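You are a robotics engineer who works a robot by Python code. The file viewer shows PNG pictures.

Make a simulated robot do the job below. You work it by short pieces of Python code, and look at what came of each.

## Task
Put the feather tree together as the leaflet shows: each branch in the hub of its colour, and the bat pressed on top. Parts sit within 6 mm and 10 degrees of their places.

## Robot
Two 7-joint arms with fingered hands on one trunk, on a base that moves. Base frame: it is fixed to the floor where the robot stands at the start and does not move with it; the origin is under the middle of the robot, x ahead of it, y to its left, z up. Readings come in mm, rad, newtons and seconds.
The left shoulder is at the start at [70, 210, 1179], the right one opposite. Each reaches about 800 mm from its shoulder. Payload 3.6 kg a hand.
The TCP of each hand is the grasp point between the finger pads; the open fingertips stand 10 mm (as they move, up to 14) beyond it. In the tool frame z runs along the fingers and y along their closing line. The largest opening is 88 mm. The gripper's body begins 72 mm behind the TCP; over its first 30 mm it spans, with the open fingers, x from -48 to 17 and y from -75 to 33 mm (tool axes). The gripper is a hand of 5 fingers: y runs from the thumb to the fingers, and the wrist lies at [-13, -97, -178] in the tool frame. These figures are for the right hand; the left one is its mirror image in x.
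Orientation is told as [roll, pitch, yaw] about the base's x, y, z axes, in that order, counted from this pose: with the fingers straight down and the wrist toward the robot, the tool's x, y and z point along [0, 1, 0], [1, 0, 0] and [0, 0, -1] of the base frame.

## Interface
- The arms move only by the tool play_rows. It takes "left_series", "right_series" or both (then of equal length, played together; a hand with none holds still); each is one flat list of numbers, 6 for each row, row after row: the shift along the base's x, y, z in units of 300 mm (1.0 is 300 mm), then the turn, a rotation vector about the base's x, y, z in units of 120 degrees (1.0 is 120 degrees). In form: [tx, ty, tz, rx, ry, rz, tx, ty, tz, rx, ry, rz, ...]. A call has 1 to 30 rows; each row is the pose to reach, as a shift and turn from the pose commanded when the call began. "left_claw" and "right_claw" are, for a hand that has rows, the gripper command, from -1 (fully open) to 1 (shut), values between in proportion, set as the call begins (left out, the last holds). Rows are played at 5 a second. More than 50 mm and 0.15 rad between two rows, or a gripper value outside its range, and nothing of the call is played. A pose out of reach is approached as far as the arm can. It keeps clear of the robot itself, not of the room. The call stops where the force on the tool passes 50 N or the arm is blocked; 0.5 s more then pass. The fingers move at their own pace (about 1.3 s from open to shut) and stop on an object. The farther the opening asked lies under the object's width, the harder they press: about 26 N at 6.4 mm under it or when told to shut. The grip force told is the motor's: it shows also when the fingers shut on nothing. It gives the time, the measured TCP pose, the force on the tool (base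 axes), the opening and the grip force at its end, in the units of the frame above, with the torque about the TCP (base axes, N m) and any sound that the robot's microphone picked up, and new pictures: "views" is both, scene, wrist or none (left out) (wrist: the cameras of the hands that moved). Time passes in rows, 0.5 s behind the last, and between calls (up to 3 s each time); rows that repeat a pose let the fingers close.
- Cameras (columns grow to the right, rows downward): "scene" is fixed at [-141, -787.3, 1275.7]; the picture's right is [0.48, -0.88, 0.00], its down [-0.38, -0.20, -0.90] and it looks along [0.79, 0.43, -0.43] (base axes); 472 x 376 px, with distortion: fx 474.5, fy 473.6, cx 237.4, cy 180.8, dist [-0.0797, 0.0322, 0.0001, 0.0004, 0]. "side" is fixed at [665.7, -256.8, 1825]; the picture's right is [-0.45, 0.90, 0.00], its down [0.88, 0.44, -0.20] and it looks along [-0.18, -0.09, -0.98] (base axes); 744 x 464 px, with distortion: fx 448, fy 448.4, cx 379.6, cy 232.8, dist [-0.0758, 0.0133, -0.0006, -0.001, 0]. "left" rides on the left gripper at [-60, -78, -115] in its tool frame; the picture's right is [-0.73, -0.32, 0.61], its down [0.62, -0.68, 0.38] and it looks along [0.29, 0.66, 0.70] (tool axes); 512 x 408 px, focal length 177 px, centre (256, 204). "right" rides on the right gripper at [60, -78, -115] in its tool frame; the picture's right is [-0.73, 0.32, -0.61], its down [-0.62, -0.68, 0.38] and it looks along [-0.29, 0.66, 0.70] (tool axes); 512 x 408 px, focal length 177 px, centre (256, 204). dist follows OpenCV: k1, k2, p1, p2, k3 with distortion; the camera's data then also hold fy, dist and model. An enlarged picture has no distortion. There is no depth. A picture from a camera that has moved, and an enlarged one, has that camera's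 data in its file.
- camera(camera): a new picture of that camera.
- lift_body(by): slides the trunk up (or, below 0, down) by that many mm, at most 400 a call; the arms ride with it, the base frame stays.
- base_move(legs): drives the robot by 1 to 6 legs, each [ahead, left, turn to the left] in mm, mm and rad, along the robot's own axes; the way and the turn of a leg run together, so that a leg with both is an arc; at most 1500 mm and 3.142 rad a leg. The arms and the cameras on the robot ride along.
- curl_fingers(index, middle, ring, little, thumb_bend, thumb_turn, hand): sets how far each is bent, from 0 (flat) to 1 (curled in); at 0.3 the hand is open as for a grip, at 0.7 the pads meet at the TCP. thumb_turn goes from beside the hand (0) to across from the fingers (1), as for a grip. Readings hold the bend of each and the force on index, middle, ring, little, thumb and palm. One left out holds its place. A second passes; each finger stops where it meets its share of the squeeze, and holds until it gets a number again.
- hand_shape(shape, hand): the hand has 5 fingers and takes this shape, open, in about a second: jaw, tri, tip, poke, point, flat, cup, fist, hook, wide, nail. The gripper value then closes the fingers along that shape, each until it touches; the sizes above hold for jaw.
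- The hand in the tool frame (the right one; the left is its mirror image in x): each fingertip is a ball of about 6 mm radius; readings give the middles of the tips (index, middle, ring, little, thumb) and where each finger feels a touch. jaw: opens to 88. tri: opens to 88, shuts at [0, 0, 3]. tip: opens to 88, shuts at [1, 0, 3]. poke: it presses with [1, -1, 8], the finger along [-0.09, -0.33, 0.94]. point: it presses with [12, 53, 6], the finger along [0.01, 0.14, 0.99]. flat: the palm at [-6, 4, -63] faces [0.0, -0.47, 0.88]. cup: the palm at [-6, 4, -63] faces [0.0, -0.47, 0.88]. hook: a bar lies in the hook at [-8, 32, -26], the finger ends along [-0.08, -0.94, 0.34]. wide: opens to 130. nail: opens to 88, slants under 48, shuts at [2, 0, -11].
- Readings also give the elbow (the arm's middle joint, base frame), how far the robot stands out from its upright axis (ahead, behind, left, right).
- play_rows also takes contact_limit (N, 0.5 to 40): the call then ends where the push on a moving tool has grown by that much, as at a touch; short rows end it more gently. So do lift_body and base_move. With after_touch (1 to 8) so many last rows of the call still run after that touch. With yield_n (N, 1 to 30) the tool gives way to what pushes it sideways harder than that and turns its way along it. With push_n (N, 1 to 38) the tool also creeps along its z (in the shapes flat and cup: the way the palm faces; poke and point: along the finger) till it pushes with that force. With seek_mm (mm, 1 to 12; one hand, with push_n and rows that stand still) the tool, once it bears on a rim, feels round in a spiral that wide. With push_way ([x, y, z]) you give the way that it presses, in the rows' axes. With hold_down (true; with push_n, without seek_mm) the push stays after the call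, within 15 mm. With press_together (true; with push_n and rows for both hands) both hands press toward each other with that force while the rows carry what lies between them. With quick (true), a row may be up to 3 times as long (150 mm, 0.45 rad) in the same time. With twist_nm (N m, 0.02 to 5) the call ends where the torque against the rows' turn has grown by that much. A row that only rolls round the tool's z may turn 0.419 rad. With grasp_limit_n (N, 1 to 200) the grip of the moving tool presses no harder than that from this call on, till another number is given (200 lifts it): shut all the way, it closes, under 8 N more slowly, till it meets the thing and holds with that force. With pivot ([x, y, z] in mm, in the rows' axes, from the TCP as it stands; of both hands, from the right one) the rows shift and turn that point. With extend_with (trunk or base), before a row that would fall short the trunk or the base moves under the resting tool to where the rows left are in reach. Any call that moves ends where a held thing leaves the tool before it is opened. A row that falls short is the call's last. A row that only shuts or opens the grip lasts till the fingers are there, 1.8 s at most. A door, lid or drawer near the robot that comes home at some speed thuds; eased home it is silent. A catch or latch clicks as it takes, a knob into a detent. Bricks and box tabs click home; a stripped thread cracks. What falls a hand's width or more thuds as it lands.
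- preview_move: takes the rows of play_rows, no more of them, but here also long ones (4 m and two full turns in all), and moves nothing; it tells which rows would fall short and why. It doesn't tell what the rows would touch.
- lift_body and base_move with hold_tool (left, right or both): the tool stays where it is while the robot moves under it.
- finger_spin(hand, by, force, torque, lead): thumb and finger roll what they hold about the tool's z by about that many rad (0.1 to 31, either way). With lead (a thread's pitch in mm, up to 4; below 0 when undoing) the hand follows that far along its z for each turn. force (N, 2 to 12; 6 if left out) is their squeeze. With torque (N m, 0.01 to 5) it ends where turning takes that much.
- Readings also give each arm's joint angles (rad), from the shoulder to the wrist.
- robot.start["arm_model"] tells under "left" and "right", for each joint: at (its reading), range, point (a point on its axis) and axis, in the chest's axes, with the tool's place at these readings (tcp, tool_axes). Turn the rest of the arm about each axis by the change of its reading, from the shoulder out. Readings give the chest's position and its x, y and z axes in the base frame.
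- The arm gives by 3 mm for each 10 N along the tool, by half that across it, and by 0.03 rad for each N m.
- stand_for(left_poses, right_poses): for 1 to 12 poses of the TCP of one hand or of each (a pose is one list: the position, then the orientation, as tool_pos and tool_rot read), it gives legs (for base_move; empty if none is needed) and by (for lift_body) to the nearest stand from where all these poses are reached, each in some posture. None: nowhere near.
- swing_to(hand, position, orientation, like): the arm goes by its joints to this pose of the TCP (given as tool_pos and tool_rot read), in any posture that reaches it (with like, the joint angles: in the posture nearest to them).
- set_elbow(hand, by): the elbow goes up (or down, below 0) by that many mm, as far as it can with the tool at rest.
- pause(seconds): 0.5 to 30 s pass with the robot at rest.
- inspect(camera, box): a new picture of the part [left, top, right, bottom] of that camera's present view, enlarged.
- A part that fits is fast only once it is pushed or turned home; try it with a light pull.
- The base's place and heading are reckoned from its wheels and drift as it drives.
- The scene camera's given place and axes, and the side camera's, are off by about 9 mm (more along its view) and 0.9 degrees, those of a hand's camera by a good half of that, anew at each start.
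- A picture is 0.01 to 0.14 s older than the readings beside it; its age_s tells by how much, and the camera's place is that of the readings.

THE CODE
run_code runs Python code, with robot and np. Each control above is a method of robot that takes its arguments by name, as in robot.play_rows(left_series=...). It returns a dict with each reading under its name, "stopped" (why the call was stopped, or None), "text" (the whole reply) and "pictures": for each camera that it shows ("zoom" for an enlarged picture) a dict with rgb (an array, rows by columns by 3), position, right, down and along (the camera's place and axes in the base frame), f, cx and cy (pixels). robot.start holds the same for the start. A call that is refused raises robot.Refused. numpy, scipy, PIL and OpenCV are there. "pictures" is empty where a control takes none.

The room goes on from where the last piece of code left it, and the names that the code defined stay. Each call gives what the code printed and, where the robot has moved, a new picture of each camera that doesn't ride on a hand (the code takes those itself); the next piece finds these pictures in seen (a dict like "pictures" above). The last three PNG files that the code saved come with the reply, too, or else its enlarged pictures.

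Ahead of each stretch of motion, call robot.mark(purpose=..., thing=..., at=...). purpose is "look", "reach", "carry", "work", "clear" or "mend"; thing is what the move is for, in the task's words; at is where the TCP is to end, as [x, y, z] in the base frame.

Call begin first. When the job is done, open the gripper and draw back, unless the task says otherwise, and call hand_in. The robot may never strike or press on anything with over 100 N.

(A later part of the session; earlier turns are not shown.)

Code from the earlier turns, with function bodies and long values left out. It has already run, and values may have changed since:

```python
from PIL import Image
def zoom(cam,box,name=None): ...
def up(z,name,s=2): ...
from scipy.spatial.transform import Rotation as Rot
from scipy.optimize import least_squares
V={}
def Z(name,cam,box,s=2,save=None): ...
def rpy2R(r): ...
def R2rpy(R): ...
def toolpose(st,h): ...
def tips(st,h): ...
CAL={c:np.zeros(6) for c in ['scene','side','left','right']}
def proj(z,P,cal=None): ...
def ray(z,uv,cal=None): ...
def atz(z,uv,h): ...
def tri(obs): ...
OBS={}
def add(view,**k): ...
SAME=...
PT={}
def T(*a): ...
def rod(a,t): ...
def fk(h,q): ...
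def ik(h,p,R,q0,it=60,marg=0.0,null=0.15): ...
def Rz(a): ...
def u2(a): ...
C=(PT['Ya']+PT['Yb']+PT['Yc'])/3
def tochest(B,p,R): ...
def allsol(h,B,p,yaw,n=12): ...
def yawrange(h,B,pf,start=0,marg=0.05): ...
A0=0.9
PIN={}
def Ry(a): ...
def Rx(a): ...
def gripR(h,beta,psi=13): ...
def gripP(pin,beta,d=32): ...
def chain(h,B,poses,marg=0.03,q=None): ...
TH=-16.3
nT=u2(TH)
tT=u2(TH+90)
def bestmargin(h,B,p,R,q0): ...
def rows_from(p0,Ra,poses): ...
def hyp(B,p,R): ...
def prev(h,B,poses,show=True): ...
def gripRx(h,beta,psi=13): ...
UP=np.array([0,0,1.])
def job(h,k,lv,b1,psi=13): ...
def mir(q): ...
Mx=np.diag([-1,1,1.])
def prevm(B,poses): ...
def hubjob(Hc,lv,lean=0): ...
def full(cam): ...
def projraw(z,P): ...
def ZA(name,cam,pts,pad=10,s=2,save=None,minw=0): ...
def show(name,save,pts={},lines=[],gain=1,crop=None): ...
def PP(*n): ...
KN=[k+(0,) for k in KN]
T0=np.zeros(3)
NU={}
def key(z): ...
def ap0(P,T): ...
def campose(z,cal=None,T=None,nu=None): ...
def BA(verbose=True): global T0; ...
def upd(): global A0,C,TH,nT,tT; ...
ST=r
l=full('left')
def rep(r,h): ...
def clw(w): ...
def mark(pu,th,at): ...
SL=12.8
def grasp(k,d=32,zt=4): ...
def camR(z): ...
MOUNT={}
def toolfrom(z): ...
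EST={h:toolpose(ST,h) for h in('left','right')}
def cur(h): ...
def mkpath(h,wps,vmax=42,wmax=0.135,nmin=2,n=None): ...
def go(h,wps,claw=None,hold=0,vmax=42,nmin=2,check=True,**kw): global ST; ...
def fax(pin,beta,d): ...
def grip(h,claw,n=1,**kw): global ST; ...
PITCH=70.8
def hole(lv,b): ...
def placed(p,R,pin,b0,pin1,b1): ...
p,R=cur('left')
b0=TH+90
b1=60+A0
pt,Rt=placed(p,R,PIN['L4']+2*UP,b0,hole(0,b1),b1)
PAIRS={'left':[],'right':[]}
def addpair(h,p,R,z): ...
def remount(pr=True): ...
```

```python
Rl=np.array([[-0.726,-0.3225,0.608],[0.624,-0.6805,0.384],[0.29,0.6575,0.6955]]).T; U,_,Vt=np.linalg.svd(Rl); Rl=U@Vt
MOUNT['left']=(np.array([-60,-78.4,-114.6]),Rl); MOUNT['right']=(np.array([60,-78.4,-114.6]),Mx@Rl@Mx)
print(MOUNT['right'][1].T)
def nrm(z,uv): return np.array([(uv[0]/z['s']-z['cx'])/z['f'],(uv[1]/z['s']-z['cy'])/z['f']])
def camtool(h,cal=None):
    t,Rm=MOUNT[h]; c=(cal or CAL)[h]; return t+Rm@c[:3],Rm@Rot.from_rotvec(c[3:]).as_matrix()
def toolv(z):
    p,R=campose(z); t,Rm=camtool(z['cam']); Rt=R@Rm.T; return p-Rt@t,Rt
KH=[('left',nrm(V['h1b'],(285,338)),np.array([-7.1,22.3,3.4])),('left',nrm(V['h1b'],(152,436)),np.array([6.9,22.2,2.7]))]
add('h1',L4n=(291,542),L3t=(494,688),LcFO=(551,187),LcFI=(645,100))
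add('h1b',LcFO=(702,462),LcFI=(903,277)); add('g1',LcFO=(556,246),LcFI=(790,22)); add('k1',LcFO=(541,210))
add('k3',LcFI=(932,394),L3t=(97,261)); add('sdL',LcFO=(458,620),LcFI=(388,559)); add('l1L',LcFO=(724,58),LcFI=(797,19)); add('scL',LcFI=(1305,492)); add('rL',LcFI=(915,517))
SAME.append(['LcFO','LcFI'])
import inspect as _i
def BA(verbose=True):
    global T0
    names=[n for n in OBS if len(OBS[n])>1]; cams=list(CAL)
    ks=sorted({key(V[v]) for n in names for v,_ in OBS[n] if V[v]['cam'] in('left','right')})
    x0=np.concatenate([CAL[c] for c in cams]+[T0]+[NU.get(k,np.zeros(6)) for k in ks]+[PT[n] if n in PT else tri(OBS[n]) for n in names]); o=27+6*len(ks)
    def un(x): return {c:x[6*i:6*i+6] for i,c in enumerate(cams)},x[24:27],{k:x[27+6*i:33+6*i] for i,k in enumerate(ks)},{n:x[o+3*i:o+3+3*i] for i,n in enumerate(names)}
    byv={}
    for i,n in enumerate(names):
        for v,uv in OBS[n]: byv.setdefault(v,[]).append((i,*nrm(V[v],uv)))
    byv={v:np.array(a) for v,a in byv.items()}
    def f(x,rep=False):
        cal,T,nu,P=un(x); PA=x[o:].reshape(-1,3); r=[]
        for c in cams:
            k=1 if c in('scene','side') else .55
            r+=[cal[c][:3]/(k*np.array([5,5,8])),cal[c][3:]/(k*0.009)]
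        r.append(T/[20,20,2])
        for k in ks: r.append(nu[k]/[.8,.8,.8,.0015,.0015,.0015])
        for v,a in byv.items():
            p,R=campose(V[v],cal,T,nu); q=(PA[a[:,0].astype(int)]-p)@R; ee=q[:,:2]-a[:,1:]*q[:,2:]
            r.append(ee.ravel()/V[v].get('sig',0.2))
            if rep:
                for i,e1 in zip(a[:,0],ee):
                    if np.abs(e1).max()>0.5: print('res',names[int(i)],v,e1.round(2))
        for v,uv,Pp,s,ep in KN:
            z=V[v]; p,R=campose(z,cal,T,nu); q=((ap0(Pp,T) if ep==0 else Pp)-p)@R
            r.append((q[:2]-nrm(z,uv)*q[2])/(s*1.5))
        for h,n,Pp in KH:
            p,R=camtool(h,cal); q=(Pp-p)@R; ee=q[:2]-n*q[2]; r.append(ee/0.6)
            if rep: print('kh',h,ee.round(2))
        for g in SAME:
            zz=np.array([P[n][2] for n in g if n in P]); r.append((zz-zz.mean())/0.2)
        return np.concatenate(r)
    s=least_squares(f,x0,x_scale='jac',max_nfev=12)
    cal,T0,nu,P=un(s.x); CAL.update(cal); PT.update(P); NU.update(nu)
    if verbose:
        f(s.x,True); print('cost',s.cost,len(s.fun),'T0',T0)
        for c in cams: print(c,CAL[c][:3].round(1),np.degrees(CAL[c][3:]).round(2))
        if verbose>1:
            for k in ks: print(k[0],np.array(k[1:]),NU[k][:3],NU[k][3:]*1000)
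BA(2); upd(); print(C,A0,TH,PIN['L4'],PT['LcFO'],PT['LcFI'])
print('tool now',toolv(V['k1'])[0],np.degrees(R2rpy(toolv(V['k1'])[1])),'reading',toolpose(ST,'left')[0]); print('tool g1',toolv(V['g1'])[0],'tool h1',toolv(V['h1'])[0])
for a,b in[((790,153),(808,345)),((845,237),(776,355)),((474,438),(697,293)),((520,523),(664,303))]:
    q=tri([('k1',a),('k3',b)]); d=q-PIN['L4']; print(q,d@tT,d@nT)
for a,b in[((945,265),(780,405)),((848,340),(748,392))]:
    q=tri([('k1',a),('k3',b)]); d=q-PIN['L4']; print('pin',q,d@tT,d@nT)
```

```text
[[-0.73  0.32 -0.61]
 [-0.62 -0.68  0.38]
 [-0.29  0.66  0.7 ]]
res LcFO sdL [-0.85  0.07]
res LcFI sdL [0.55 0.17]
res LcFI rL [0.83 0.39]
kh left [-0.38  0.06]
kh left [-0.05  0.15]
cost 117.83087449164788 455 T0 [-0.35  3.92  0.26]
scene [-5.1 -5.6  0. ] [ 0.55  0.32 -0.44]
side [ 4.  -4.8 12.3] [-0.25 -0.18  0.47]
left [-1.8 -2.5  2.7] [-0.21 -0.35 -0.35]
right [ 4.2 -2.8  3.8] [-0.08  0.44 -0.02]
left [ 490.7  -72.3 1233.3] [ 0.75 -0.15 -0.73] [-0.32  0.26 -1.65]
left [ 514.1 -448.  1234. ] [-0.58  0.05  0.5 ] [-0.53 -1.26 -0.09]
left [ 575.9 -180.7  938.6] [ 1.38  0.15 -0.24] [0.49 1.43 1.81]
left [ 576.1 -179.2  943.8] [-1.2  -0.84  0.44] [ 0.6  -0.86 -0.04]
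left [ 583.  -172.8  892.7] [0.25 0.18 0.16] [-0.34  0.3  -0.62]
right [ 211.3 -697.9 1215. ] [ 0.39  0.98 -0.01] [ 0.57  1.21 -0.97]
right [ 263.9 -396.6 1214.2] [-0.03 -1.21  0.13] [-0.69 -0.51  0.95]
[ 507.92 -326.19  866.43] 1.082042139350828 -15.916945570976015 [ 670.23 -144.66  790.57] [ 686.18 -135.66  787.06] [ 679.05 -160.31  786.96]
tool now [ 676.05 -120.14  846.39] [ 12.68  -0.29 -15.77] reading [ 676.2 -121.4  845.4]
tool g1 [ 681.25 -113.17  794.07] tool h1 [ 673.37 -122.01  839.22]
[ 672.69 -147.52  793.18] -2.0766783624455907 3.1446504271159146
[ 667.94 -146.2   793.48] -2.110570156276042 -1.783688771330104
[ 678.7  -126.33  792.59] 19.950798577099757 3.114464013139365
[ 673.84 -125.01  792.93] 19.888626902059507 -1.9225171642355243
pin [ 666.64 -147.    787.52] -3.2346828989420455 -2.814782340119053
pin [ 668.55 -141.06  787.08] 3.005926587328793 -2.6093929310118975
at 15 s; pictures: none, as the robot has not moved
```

```python
def shankR(side,b,tilt=-5): return gripR(side,b,0)@Rx(tilt)
def shankgrasp(pin,side,b,top,d=7.5,lift=0):
    R=shankR(side,b); g=pin+d*u2(b); g[2]=top+6+lift; return g-R@[0,0,2.2],R
RT=787.0
pin=PIN['L4']+0.6*nT+0.3*tT
gp,gR=shankgrasp(pin,'left',TH+90,RT,lift=2.0); print(gp)
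EST['left']=(toolv(V['k1'])[0],toolv(V['k1'])[1])
mark('mend','yellow branch',gp)
go('left',[(gp+22*UP,gR),(gp,gR,10)],claw=clw(14))
print(ST['left_fingertips'],tips(ST,'left'))
ZA('g2','left',[PIN['L4']]+list(tips(ST,'left')[[0,1,4]]),26,2); show('g2','a.png',{k:PT[k] for k in('LcFO','LcFI')},gain=1.4)
ZA('g2s','scene',[PIN['L4']+20*tT,PIN['L3']+20*tT],14,2); show('g2s','b.png',gain=1.4)
print(toolv(V['g2'])[0]-gp)
```

```text
[ 672.76 -137.28  797.19]
left t 17.0 pos [ 672.7 -135.1  797.1] rot [  0.   -5.2 -16. ] F [-0.7, 0.3, 0.1] Tq [0.01, -0.02, 0.01] w 13.8 g 0.1 ff [0.0, 0.0, 0.0, 0.0, 0.5, 0.0] q [1.412, 0.956, -2.047, 1.721, 0.433, -0.674, 1.496]  
   > left joints allow a turn about the tool's z of: [0.698, -2.269]
   rows 6 reading-target [-0.1  2.2 -0.1] [-0.04 -0.15 -0.07]
[[-7.9, 13.1, 2.7], [6.9, 13.3, 2.8], [21.1, -6.1, -47.0], [29.4, -7.0, -52.7], [-0.3, -12.8, 1.8]] [[ 683.3  -146.35  795.59]
 [ 687.58 -132.18  795.51]
 [ 668.61 -111.98  843.36]
 [ 669.54 -103.61  848.96]
 [ 660.52 -131.92  794.16]]
[-1.15  1.06 -0.64]
at 17 s; pictures: scene, side, a.png, b.png
```

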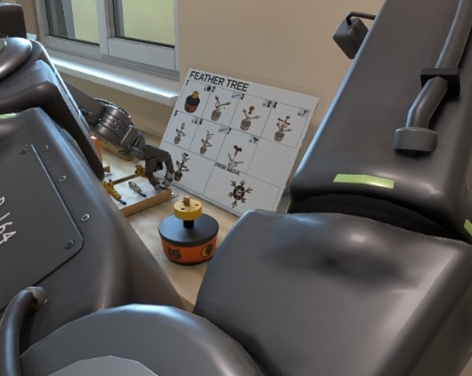

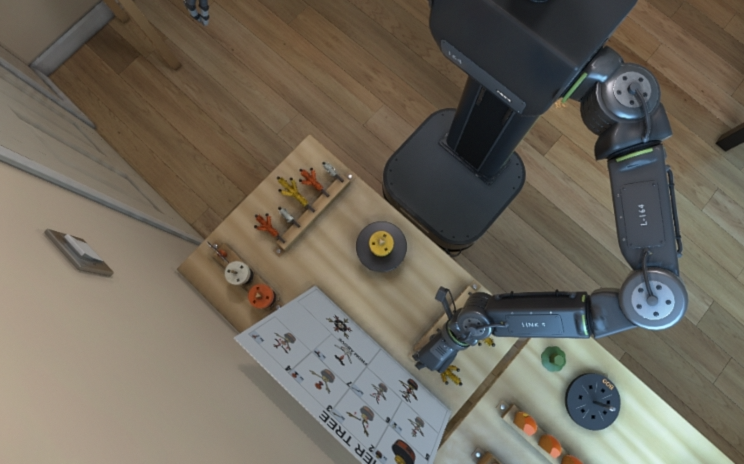

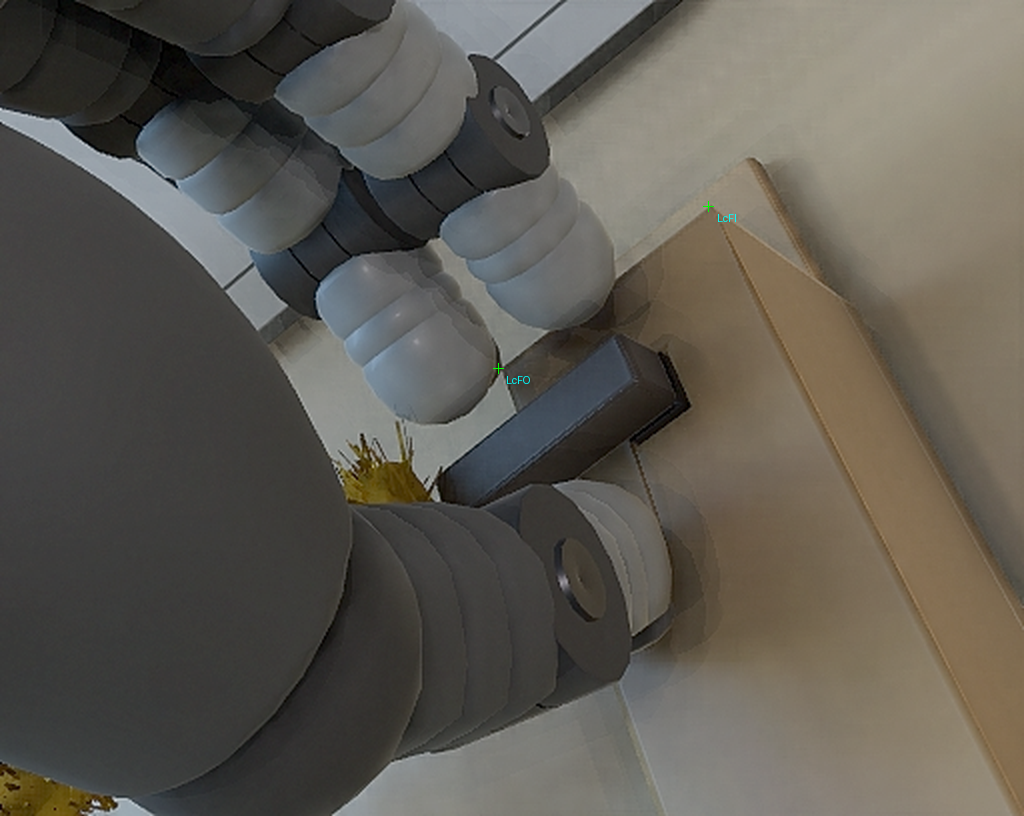

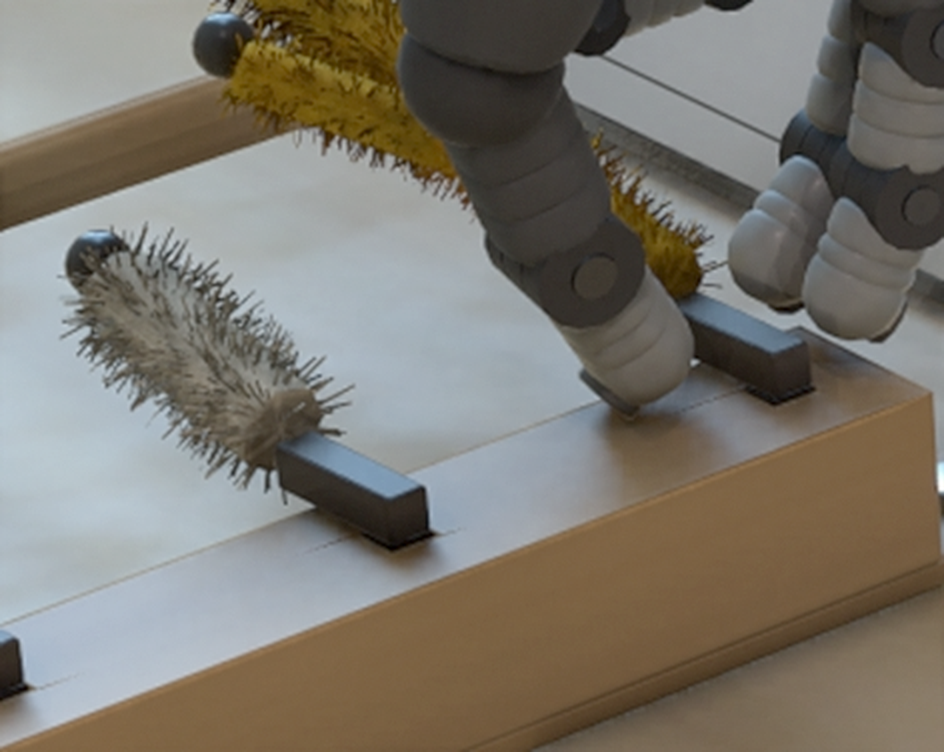

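```python
def still(h,n=2,claw=None,**kw):
    global ST
    a={h+'_series':[0.]*6*n}
    if claw is not None: a[h+'_claw']=float(claw)
    r=robot.play_rows(**a,**kw); ST=r; rep(r,h); print('   tips',r[h+'_fingertips'],'touch',r.get(h+'_touch'),'meanF',r.get(h+'_mean force')); return r
r=still('left',2,push_n=4,push_way=[0,0,-1])
r=still('left',2,claw=1,push_n=4,push_way=[0,0,-1],grasp_limit_n=14)
print(tips(ST,'left'))
ZA('g3','left',[PIN['L4']]+list(tips(ST,'left')[[0,1,4]]),26,2); show('g3','a.png',{k:PT[k] for k in('LcFO','LcFI')},gain=1.4)
ZA('g3s','scene',[PIN['L4']+20*tT,PIN['L3']+20*tT],14,2); show('g3s','b.png',gain=1.4)
print(toolv(V['g3'])[0]-gp)
```

```text
left t 18.0 pos [ 672.5 -135.3  797.3] rot [  0.  -5. -16.] F [-1.1, 0.5, 6.8] Tq [0.01, 0.12, 0.0] w 12.6 g 0.0 ff [0.1, 0.0, 0.0, 0.1, 7.0, 0.1] q [1.412, 0.955, -2.047, 1.716, 0.436, -0.67, 1.494]  
   > left joints allow a turn about the tool's z of: [0.698, -2.269]
   tips [[-7.9, 13.1, 2.7], [6.9, 13.3, 2.8], [21.1, -6.1, -47.0], [29.4, -7.0, -52.7], [1.1, -13.4, 3.1]] touch [None, None, None, None, [-2.4, -16.3, 10.1]] meanF [-0.43, 0.32, 4.31]
left t 19.2 pos [ 671.9 -136.5  796.7] rot [  0.   -5.2 -16.1] F [0.1, -1.9, 2.6] Tq [-0.03, -0.01, -0.01] w 1.9 g 4.6 ff [2.5, 2.9, 0.0, 0.0, 4.4, 0.0] q [1.41, 0.955, -2.046, 1.717, 0.433, -0.672, 1.496]  
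   > left joints allow a turn about the tool's z of: [0.698, -2.269]
   tips [[-7.0, 7.9, 3.0], [7.1, 7.7, 3.1], [20.9, -5.4, -48.8], [30.0, -7.5, -54.9], [0.1, -5.4, 2.0]] touch [[-8.2, 4.0, 5.1], [10.0, 4.3, 3.8], None, None, [0.3, -3.0, 6.0]] meanF [-0.11, -1.11, 2.98]
[[ 677.78 -145.48  794.42]
 [ 681.5  -131.88  794.3 ]
 [ 668.31 -113.71  844.82]
 [ 668.3  -104.24  850.7 ]
 [ 666.93 -134.96  794.22]]
[-1.48  1.2  -0.12]
at 19 s; pictures: scene, side, a.png, b.png
```

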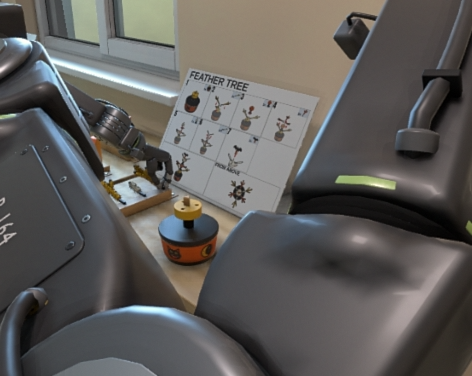

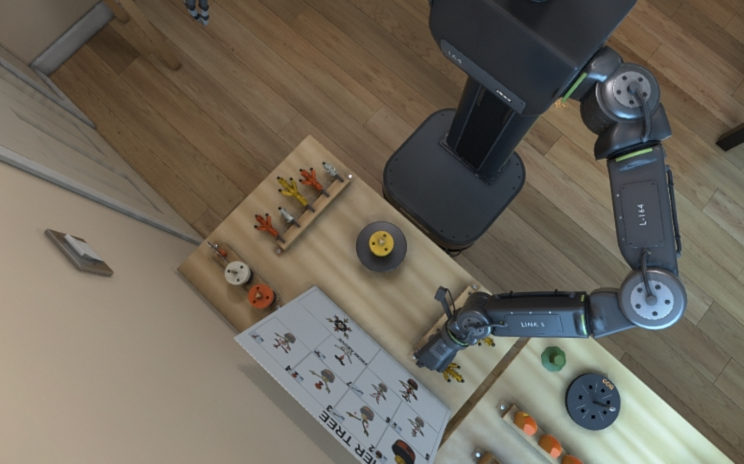

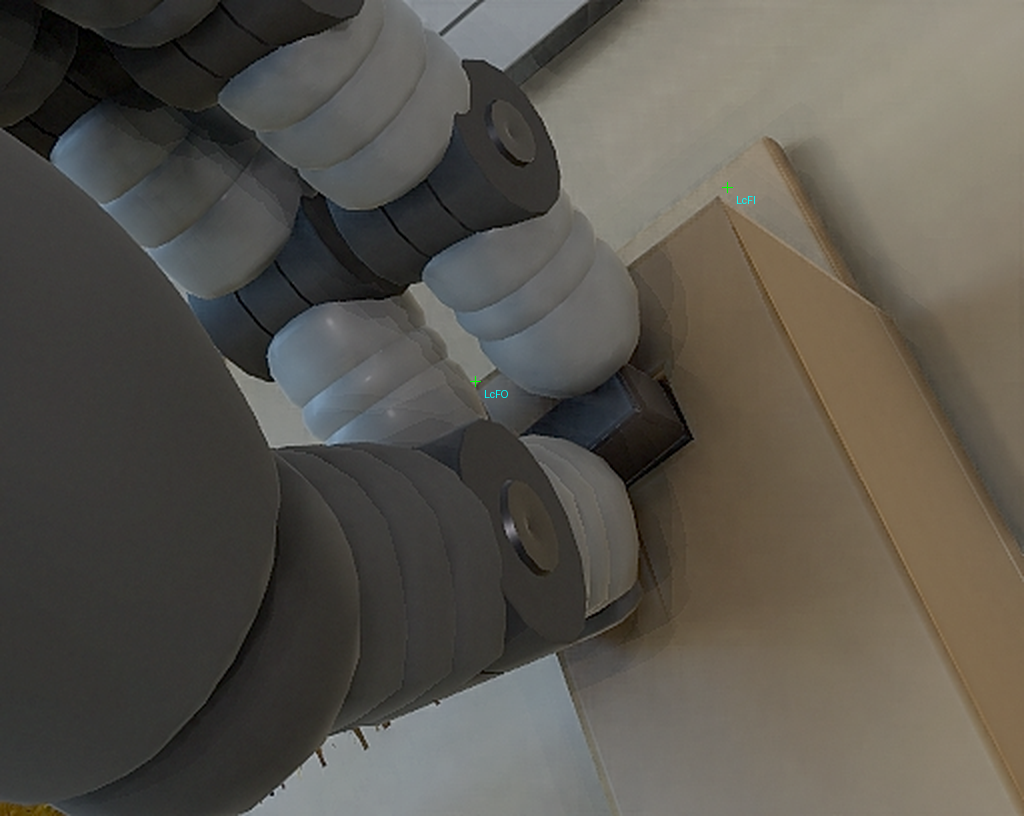

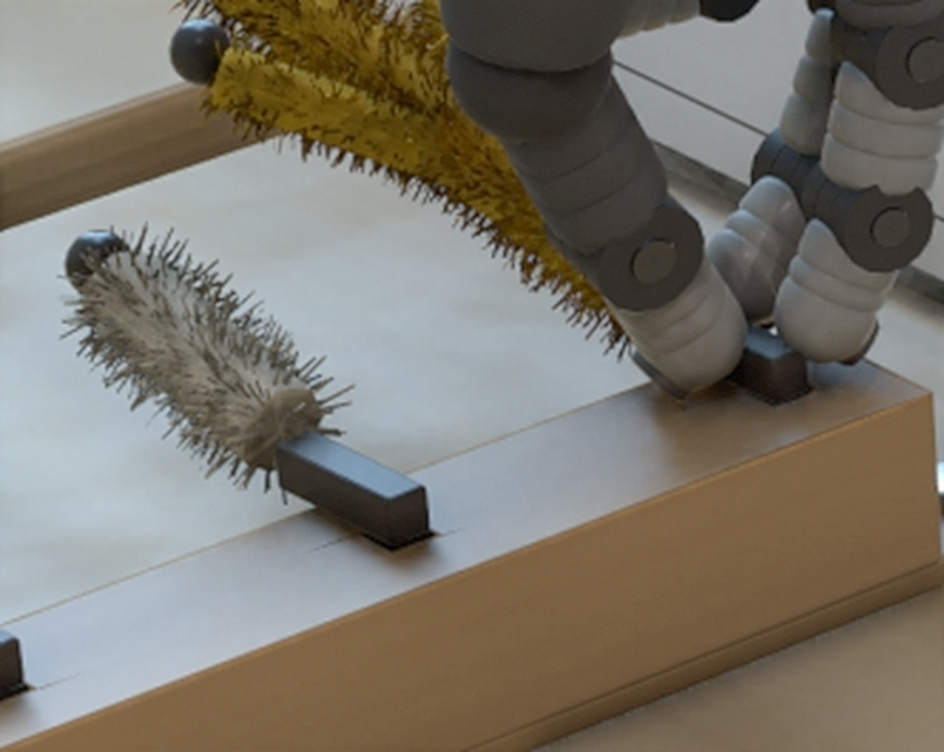

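```python
# shank model: x along branch from pin axis, y left, z up from the shank's middle
SH=dict(tnr=(-2.4,-2.5,2.5),tnl=(-2.4,2.5,2.5),tfr=(19.7,-2.5,2.5),tfl=(19.7,2.5,2.5),bnr=(-2.4,-2.5,-2.5),bnl=(-2.4,2.5,-2.5),bfr=(19.7,-2.5,-2.5),bfl=(19.7,2.5,-2.5))
def fitobj(obs,p0,b,sp=(3,3,3),sr=(6,6,6),sig=0.15,pr=True):
    def pose(x): return p0+Rz(b)@x[:3],Rz(b)@Rot.from_rotvec(x[3:],degrees=True).as_matrix()
    def f(x):
        p,R=pose(x); r=[x[:3]/sp,x[3:]/sr]
        for v,m,uv in obs:
            c,Rc=campose(V[v]); q=(p+R@np.array(SH[m] if isinstance(m,str) else m,float)-c)@Rc; r.append((q[:2]-nrm(V[v],uv)*q[2])/sig)
        return np.concatenate(r)
    s=least_squares(f,np.zeros(6)); sd=np.sqrt(np.diag(np.linalg.inv(s.jac.T@s.jac)))
    if pr: print('shift(along,left,up)',s.x[:3].round(2),'roll,pitch(tip down),yaw',s.x[3:].round(1),'sd',sd.round(2),'maxres',(np.abs(s.fun[6:]).max()*sig).round(2))
    return pose(s.x)
b=TH+90
fitobj([('k1','tnr',(790,153)),('k1','tnl',(845,237)),('k1','tfr',(474,438)),('k1','tfl',(520,523)),('k1','bnl',(917,257)),('k1','bfl',(592,536))],pin,b)
fitobj([('g1','tnr',(682,181)),('g1','tnl',(707,229)),('g1','tfr',(478,371)),('g1','tfl',(496,422)),('g1','bnl',(760,257)),('g1','bfl',(552,435))],pin,b)
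show('g1','a.png',gain=2,crop=(400,100,900,500)); im=Image.open('a.png'); im.resize((1000,800),Image.LANCZOS).save('a.png')
```

```text
shift(along,left,up) [-1.22  1.84  3.11] roll,pitch(tip down),yaw [ 4.   3.6 -0.7] sd [0.62 0.76 1.55 1.53 1.06 0.64] maxres 0.15
shift(along,left,up) [-0.89  0.42  2.51] roll,pitch(tip down),yaw [ 5.6 -0.2 -3.2] sd [0.64 0.88 1.21 1.56 1.   0.81] maxres 0.28
at 19 s; pictures: a.png
```

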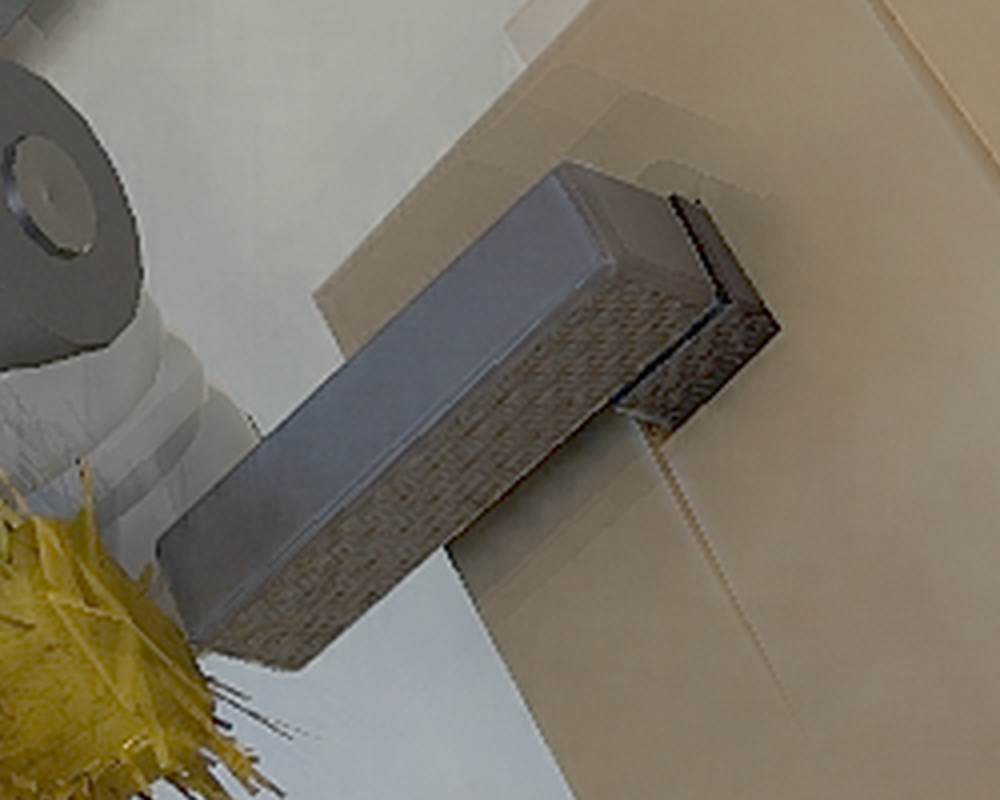

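```python
p,R=toolpose(ST,'left'); EST['left']=((p+toolv(V['g3'])[0])/2,gR); p,R=cur('left')
mark('carry','yellow branch',hole(0,60+A0)+7.5*u2(60+A0)+4*UP)
r=go('left',[(p+8*UP,R)],nmin=3,hold=1)
print(r['left_fingertips'],r.get('left_touch'))
ZA('g4','left',[PIN['L4']]+list(tips(ST,'left')[[0,1,4]]),26,2); show('g4','a.png',{k:PT[k] for k in('LcFO','LcFI')},gain=1.6)
ZA('g4s','scene',[PIN['L4']+20*tT,PIN['L3']+20*tT],14,2); show('g4s','b.png',gain=1.4)
```

```text
left t 20.5 pos [ 671.6 -137.6  803.2] rot [  0.   -5.2 -16.1] F [0.6, -1.5, 0.9] Tq [-0.02, 0.03, -0.03] w 1.4 g 10.0 ff [0.0, 0.0, 0.0, 0.1, 0.0, 0.0] q [1.424, 0.962, -2.044, 1.731, 0.45, -0.682, 1.48] STOP stopped in row 4 (left hand): the held thing left the tool; the commanded pose is now the measured one
   > left joints allow a turn about the tool's z of: [0.524, -2.269]
   > stopped in row 4 (left hand): the held thing left the tool; the commanded pose is now the measured one
   rows 4 reading-target [ 0.  -1.3 -1.7] [-0.04 -0.15 -0.18]
[[-7.2, 4.9, 2.5], [6.6, 5.0, 2.2], [21.3, -4.1, -52.8], [30.7, -5.6, -56.4], [0.6, -1.8, 0.5]] None
at 21 s; pictures: scene, side, a.png, b.png
```

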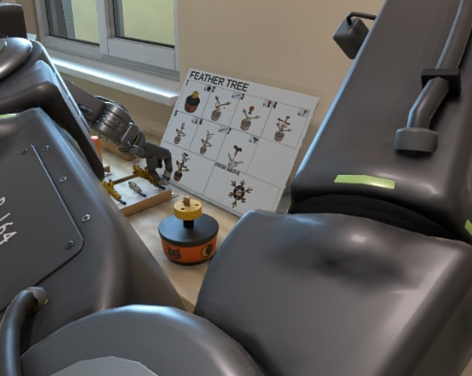

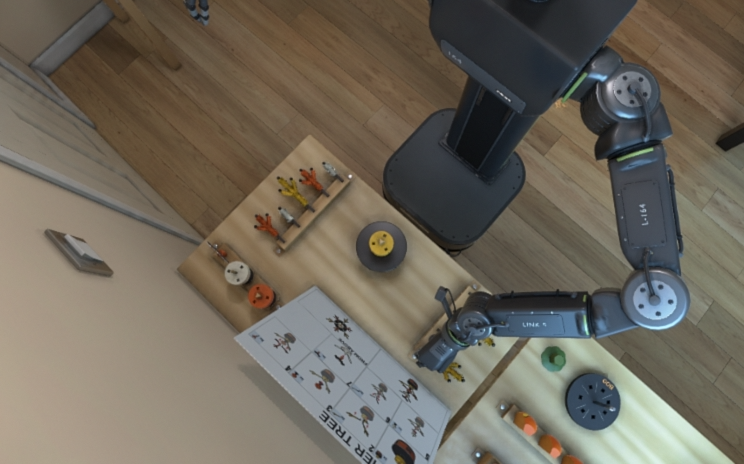

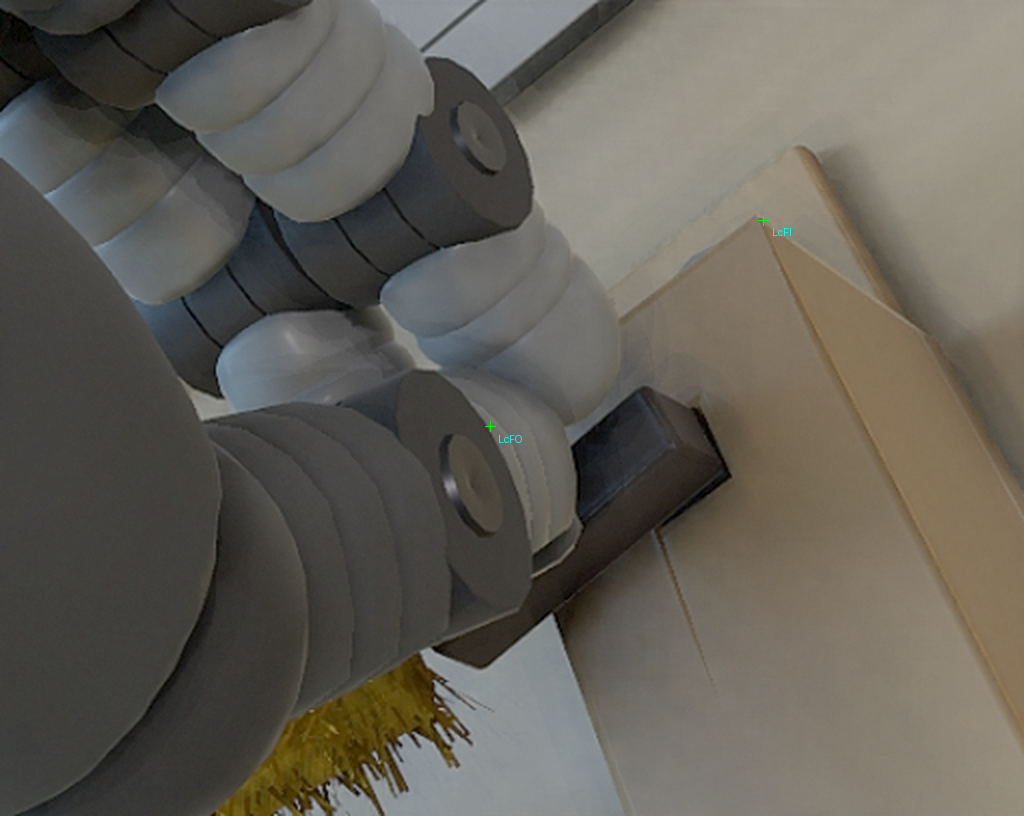

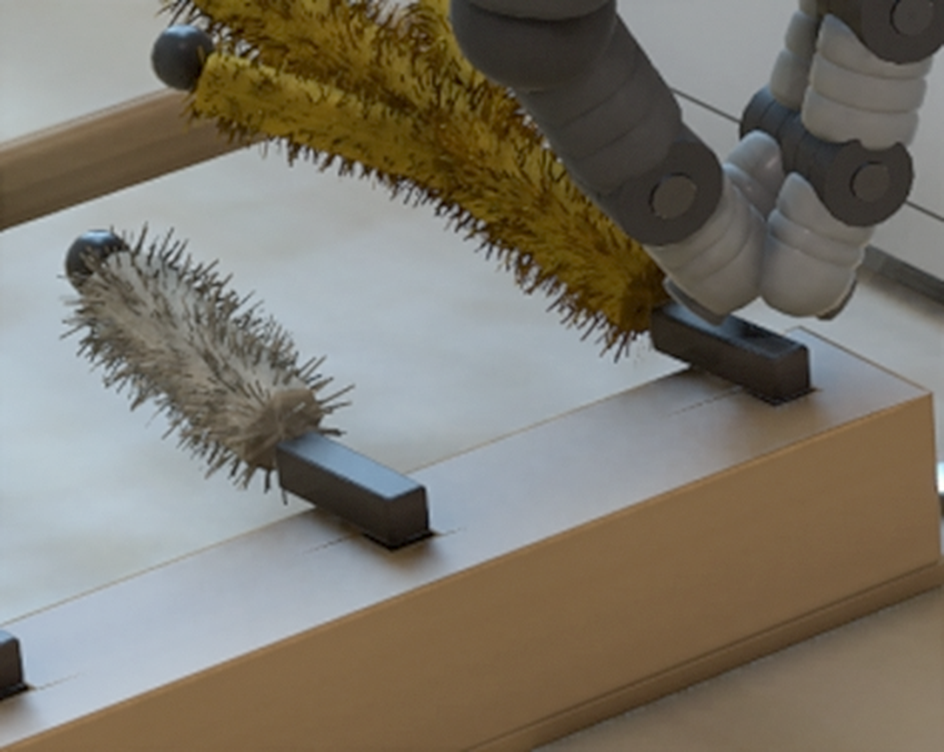

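```python
def fax(pin,beta,d): return pin+d*u2(beta)+(3.25+(d-34)*0.228)*UP
def featherR(side,b,psi=SL): return gripR(side,b,psi)@Rx(-4)
def fgrasp(pin,side,b,d=32,zt=2.3):
    R=featherR(side,b); return fax(pin,b,d)-zt*R[:,2],R
gp,gR=fgrasp(pin,'left',TH+90+1.5,32.5); print(gp)
p=(toolpose(ST,'left')[0]+toolv(V['g4'])[0])/2; EST['left']=(p,cur('left')[1]); print(p)
mark('mend','yellow branch',gp)
go('left',[(p+7*UP+3*tT,cur('left')[1],4),(gp+10*UP,gR,14),(gp,gR,7)],claw=clw(24))
print(ST['left_fingertips'],tips(ST,'left'))
ZA('g5','left',[PIN['L4']]+list(tips(ST,'left')[[0,1,4]]),22,2); show('g5','a.png',{k:PT[k] for k in('LcFO','LcFI')},gain=1.6)
ZA('g5s','scene',[PIN['L4']+20*tT,PIN['L3']+20*tT],14,2); show('g5s','b.png',{'t':tips(ST,'left')[4],'i':tips(ST,'left')[0],'ax':fax(pin,TH+90,22)},gain=1.4)
print(toolv(V['g5'])[0]-gp)
```

```text
[ 678.7  -113.52  795.72]
[ 672.01 -137.33  803.18]
left t 22.5 pos [ 678.4 -112.4  795.8] rot [ 12.7  -3.8 -15.2] F [0.1, 0.3, 0.1] Tq [0.03, -0.03, -0.03] w 24.5 g 0.1 ff [0.1, 0.1, 0.0, 0.0, 0.0, 0.0] q [1.431, 0.906, -2.073, 1.716, 0.436, -0.887, 1.415]  
   > left joints allow a turn about the tool's z of: [0.698, -1.745]
   rows 8 reading-target [-0.3  1.1  0.1] [-0.08  0.14  0.11]
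[[-6.9, 18.5, 2.3], [7.3, 18.2, 3.1], [20.8, -6.1, -46.1], [30.3, -5.5, -52.4], [-0.7, -18.7, 2.2]] [[ 694.82 -123.31  793.27]
 [ 698.06 -109.65  795.59]
 [ 672.03 -100.16  844.84]
 [ 674.14  -92.57  853.1 ]
 [ 660.49 -107.74  792.27]]
[-0.81  0.84  0.43]
at 23 s; pictures: scene, side, a.png, b.png
```

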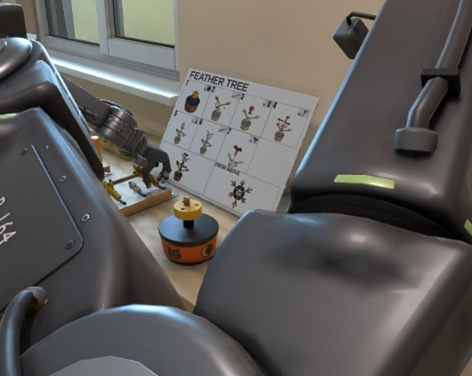

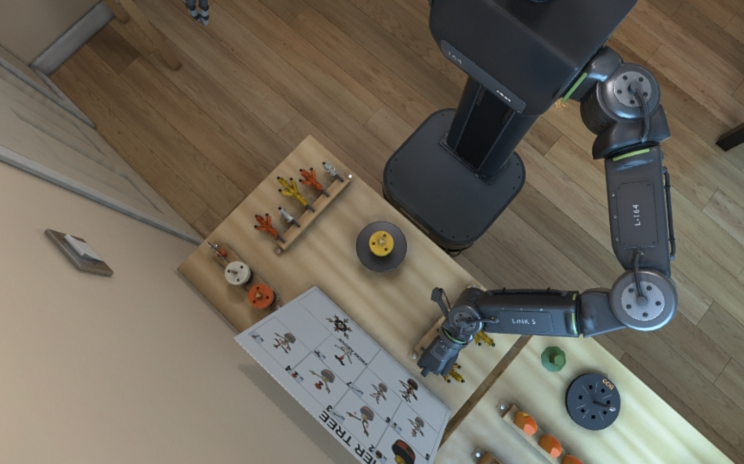

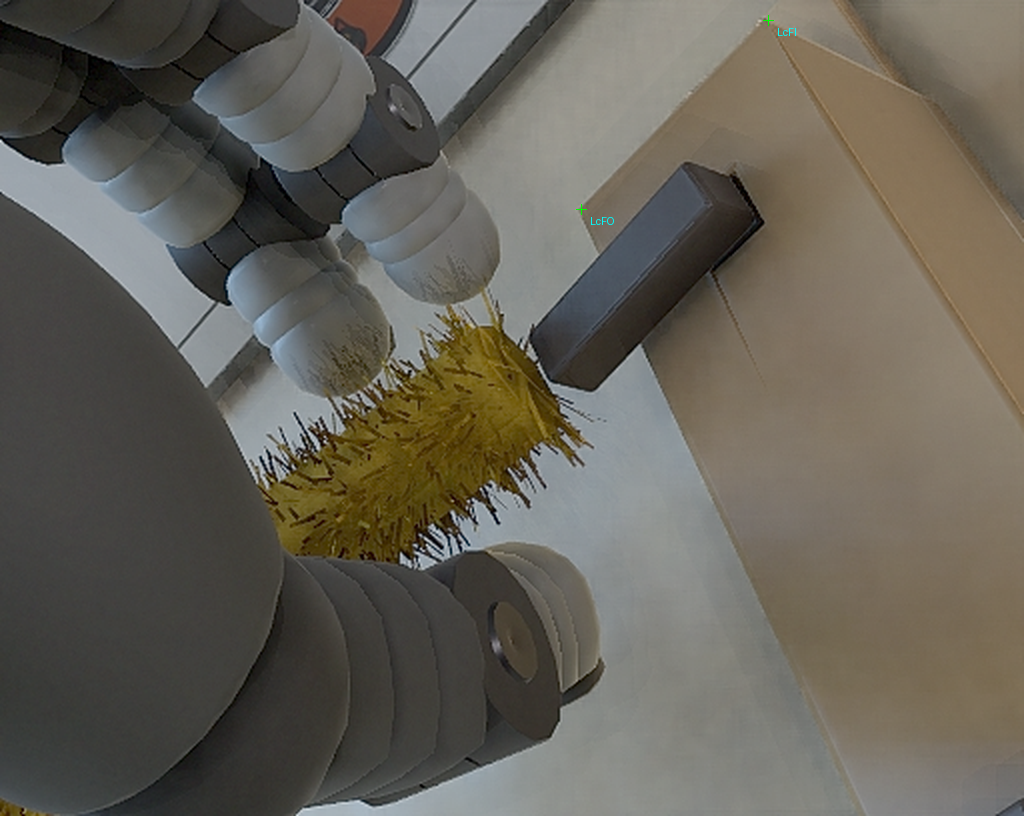

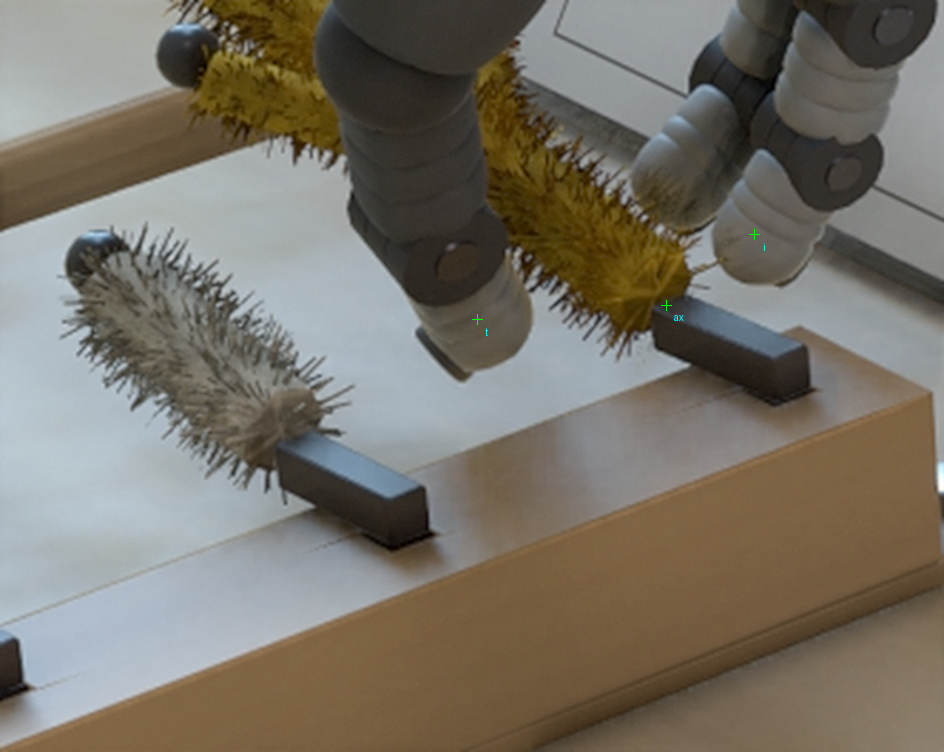

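```python
r=still('left',1,claw=1,grasp_limit_n=12)
ZA('g6','left',[PIN['L4']]+list(tips(ST,'left')[[0,1,4]]),22,2); show('g6','a.png',{k:PT[k] for k in('LcFO','LcFI')},gain=1.6)
ZA('g6s','scene',[PIN['L4']+20*tT,PIN['L3']+20*tT],14,2); show('g6s','b.png',gain=1.4)
print(toolv(V['g6'])[0]-gp)
```

```text
left t 23.8 pos [ 678.3 -112.3  795.6] rot [ 12.7  -3.8 -15.2] F [0.6, 0.7, 1.1] Tq [0.0, -0.02, 0.01] w 9.7 g 12.2 ff [4.3, 5.0, 0.0, 0.1, 9.9, 0.1] q [1.431, 0.906, -2.073, 1.716, 0.435, -0.885, 1.415]  
   > left joints allow a turn about the tool's z of: [0.698, -1.745]
   tips [[-6.2, 9.7, 2.5], [7.5, 10.0, 2.7], [21.0, -6.1, -50.0], [29.8, -6.0, -53.4], [-0.4, -10.4, 1.7]] touch [[-7.0, 6.5, 2.6], [6.9, 6.9, 2.6], None, None, [0.3, -6.0, 0.5]] meanF [-0.03, -0.11, 0.01]
[-0.81  1.    0.21]
at 24 s; pictures: scene, side, a.png, b.png
```

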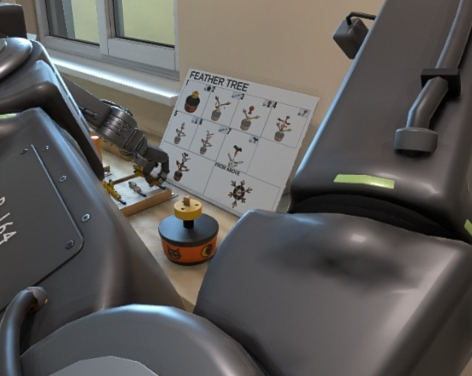

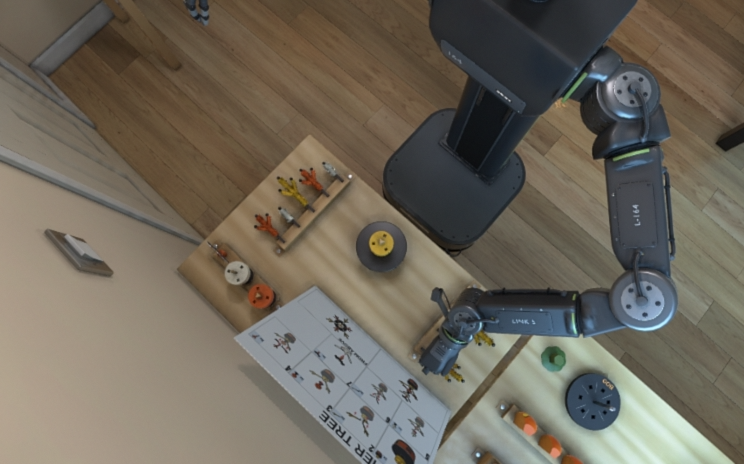

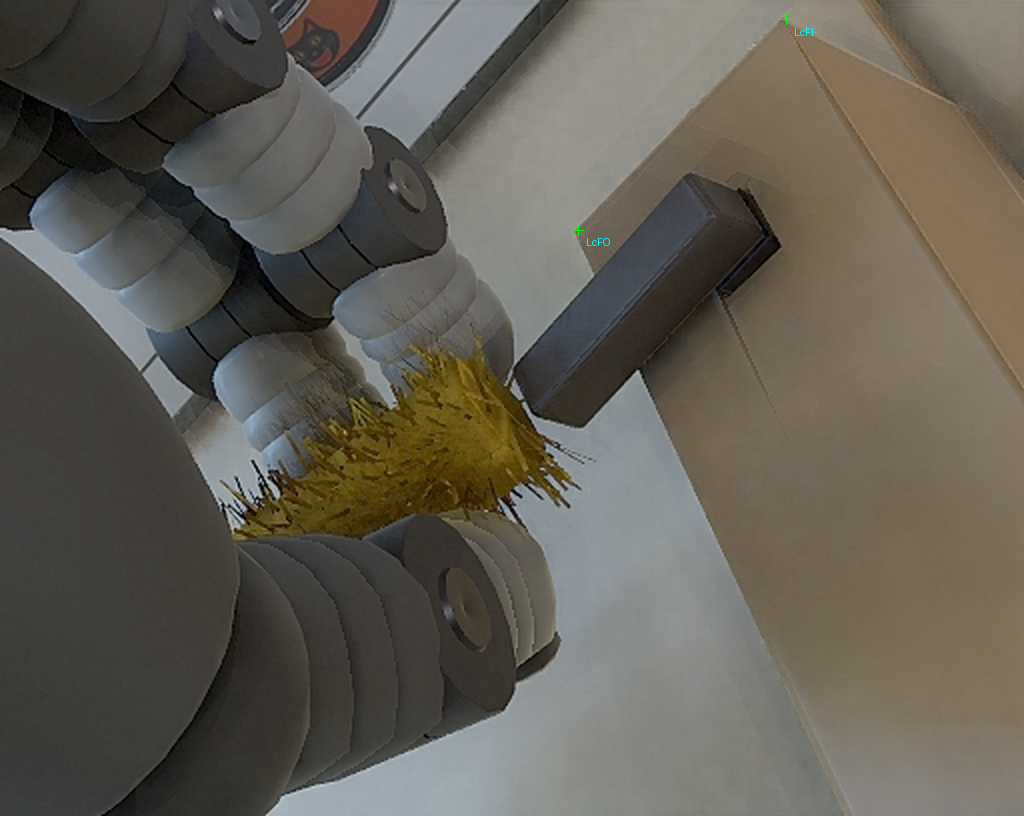

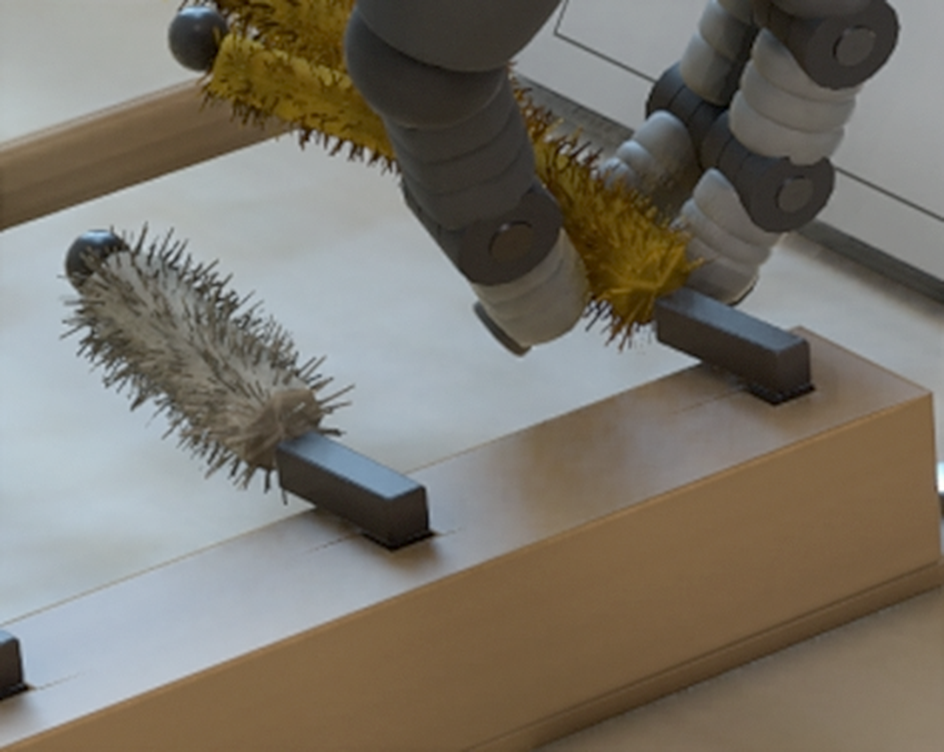

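```python
def pitched(p,R,piv,b,deg):  # deg>0: tip down
    Q=Rot.from_rotvec(u2(b+90)*deg,degrees=True).as_matrix(); return piv+Q@(p-piv),Q@R
p,R=cur('left'); b0=TH+90+1
mark('carry','yellow branch',hole(0,60+A0)+32*u2(60+A0)+5*UP)
p1,R1=pitched(p,R,pin-10*UP,b0,3)
r=go('left',[(p1+2*UP,R1,2),(p1+9*UP,R1,2.5)],hold=2,contact_limit=3)
print(r['left_fingertips'],r.get('left_touch'),r.get('left_mean force'))
ZA('g7','left',[PIN['L4']]+list(tips(ST,'left')[[0,1,4]]),26,2); show('g7','a.png',{k:PT[k] for k in('LcFO','LcFI')},gain=1.6)
ZA('g7s','scene',[PIN['L4']+20*tT,PIN['L3']+20*tT],14,2); show('g7s','b.png',gain=1.4)
```

```text
left t 25.3 pos [ 678.4 -112.2  796.4] rot [ 10.1  -4.1 -15. ] F [0.5, -0.1, -1.2] Tq [0.0, -0.01, 0.0] w 8.8 g 12.3 ff [4.1, 4.0, 0.1, 0.1, 8.1, 0.0] q [1.422, 0.93, -2.059, 1.717, 0.438, -0.841, 1.421] STOP stopped in row 5 (left hand): the force on the tool changed by as much as was asked; the commanded pose now lies on the row's line, as far along as the tool got
   > left joints allow a turn about the tool's z of: [0.698, -1.92]
   > stopped in row 5 (left hand): the force on the tool changed by as much as was asked; the commanded pose now lies on the row's line, as far along as the tool got
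   rows 7 reading-target [-0.5  0.6 -6.6] [ 0.25 -0.29  0.17]
[[-7.0, 8.9, 3.1], [7.9, 7.7, 1.6], [21.1, -3.9, -55.3], [30.7, -5.5, -58.8], [0.2, -7.8, 1.0]] [[-8.5, 4.6, 2.7], [7.9, 3.7, 1.2], None, None, [0.4, -3.2, 0.5]] None
at 25 s; pictures: scene, side, a.png, b.png
```

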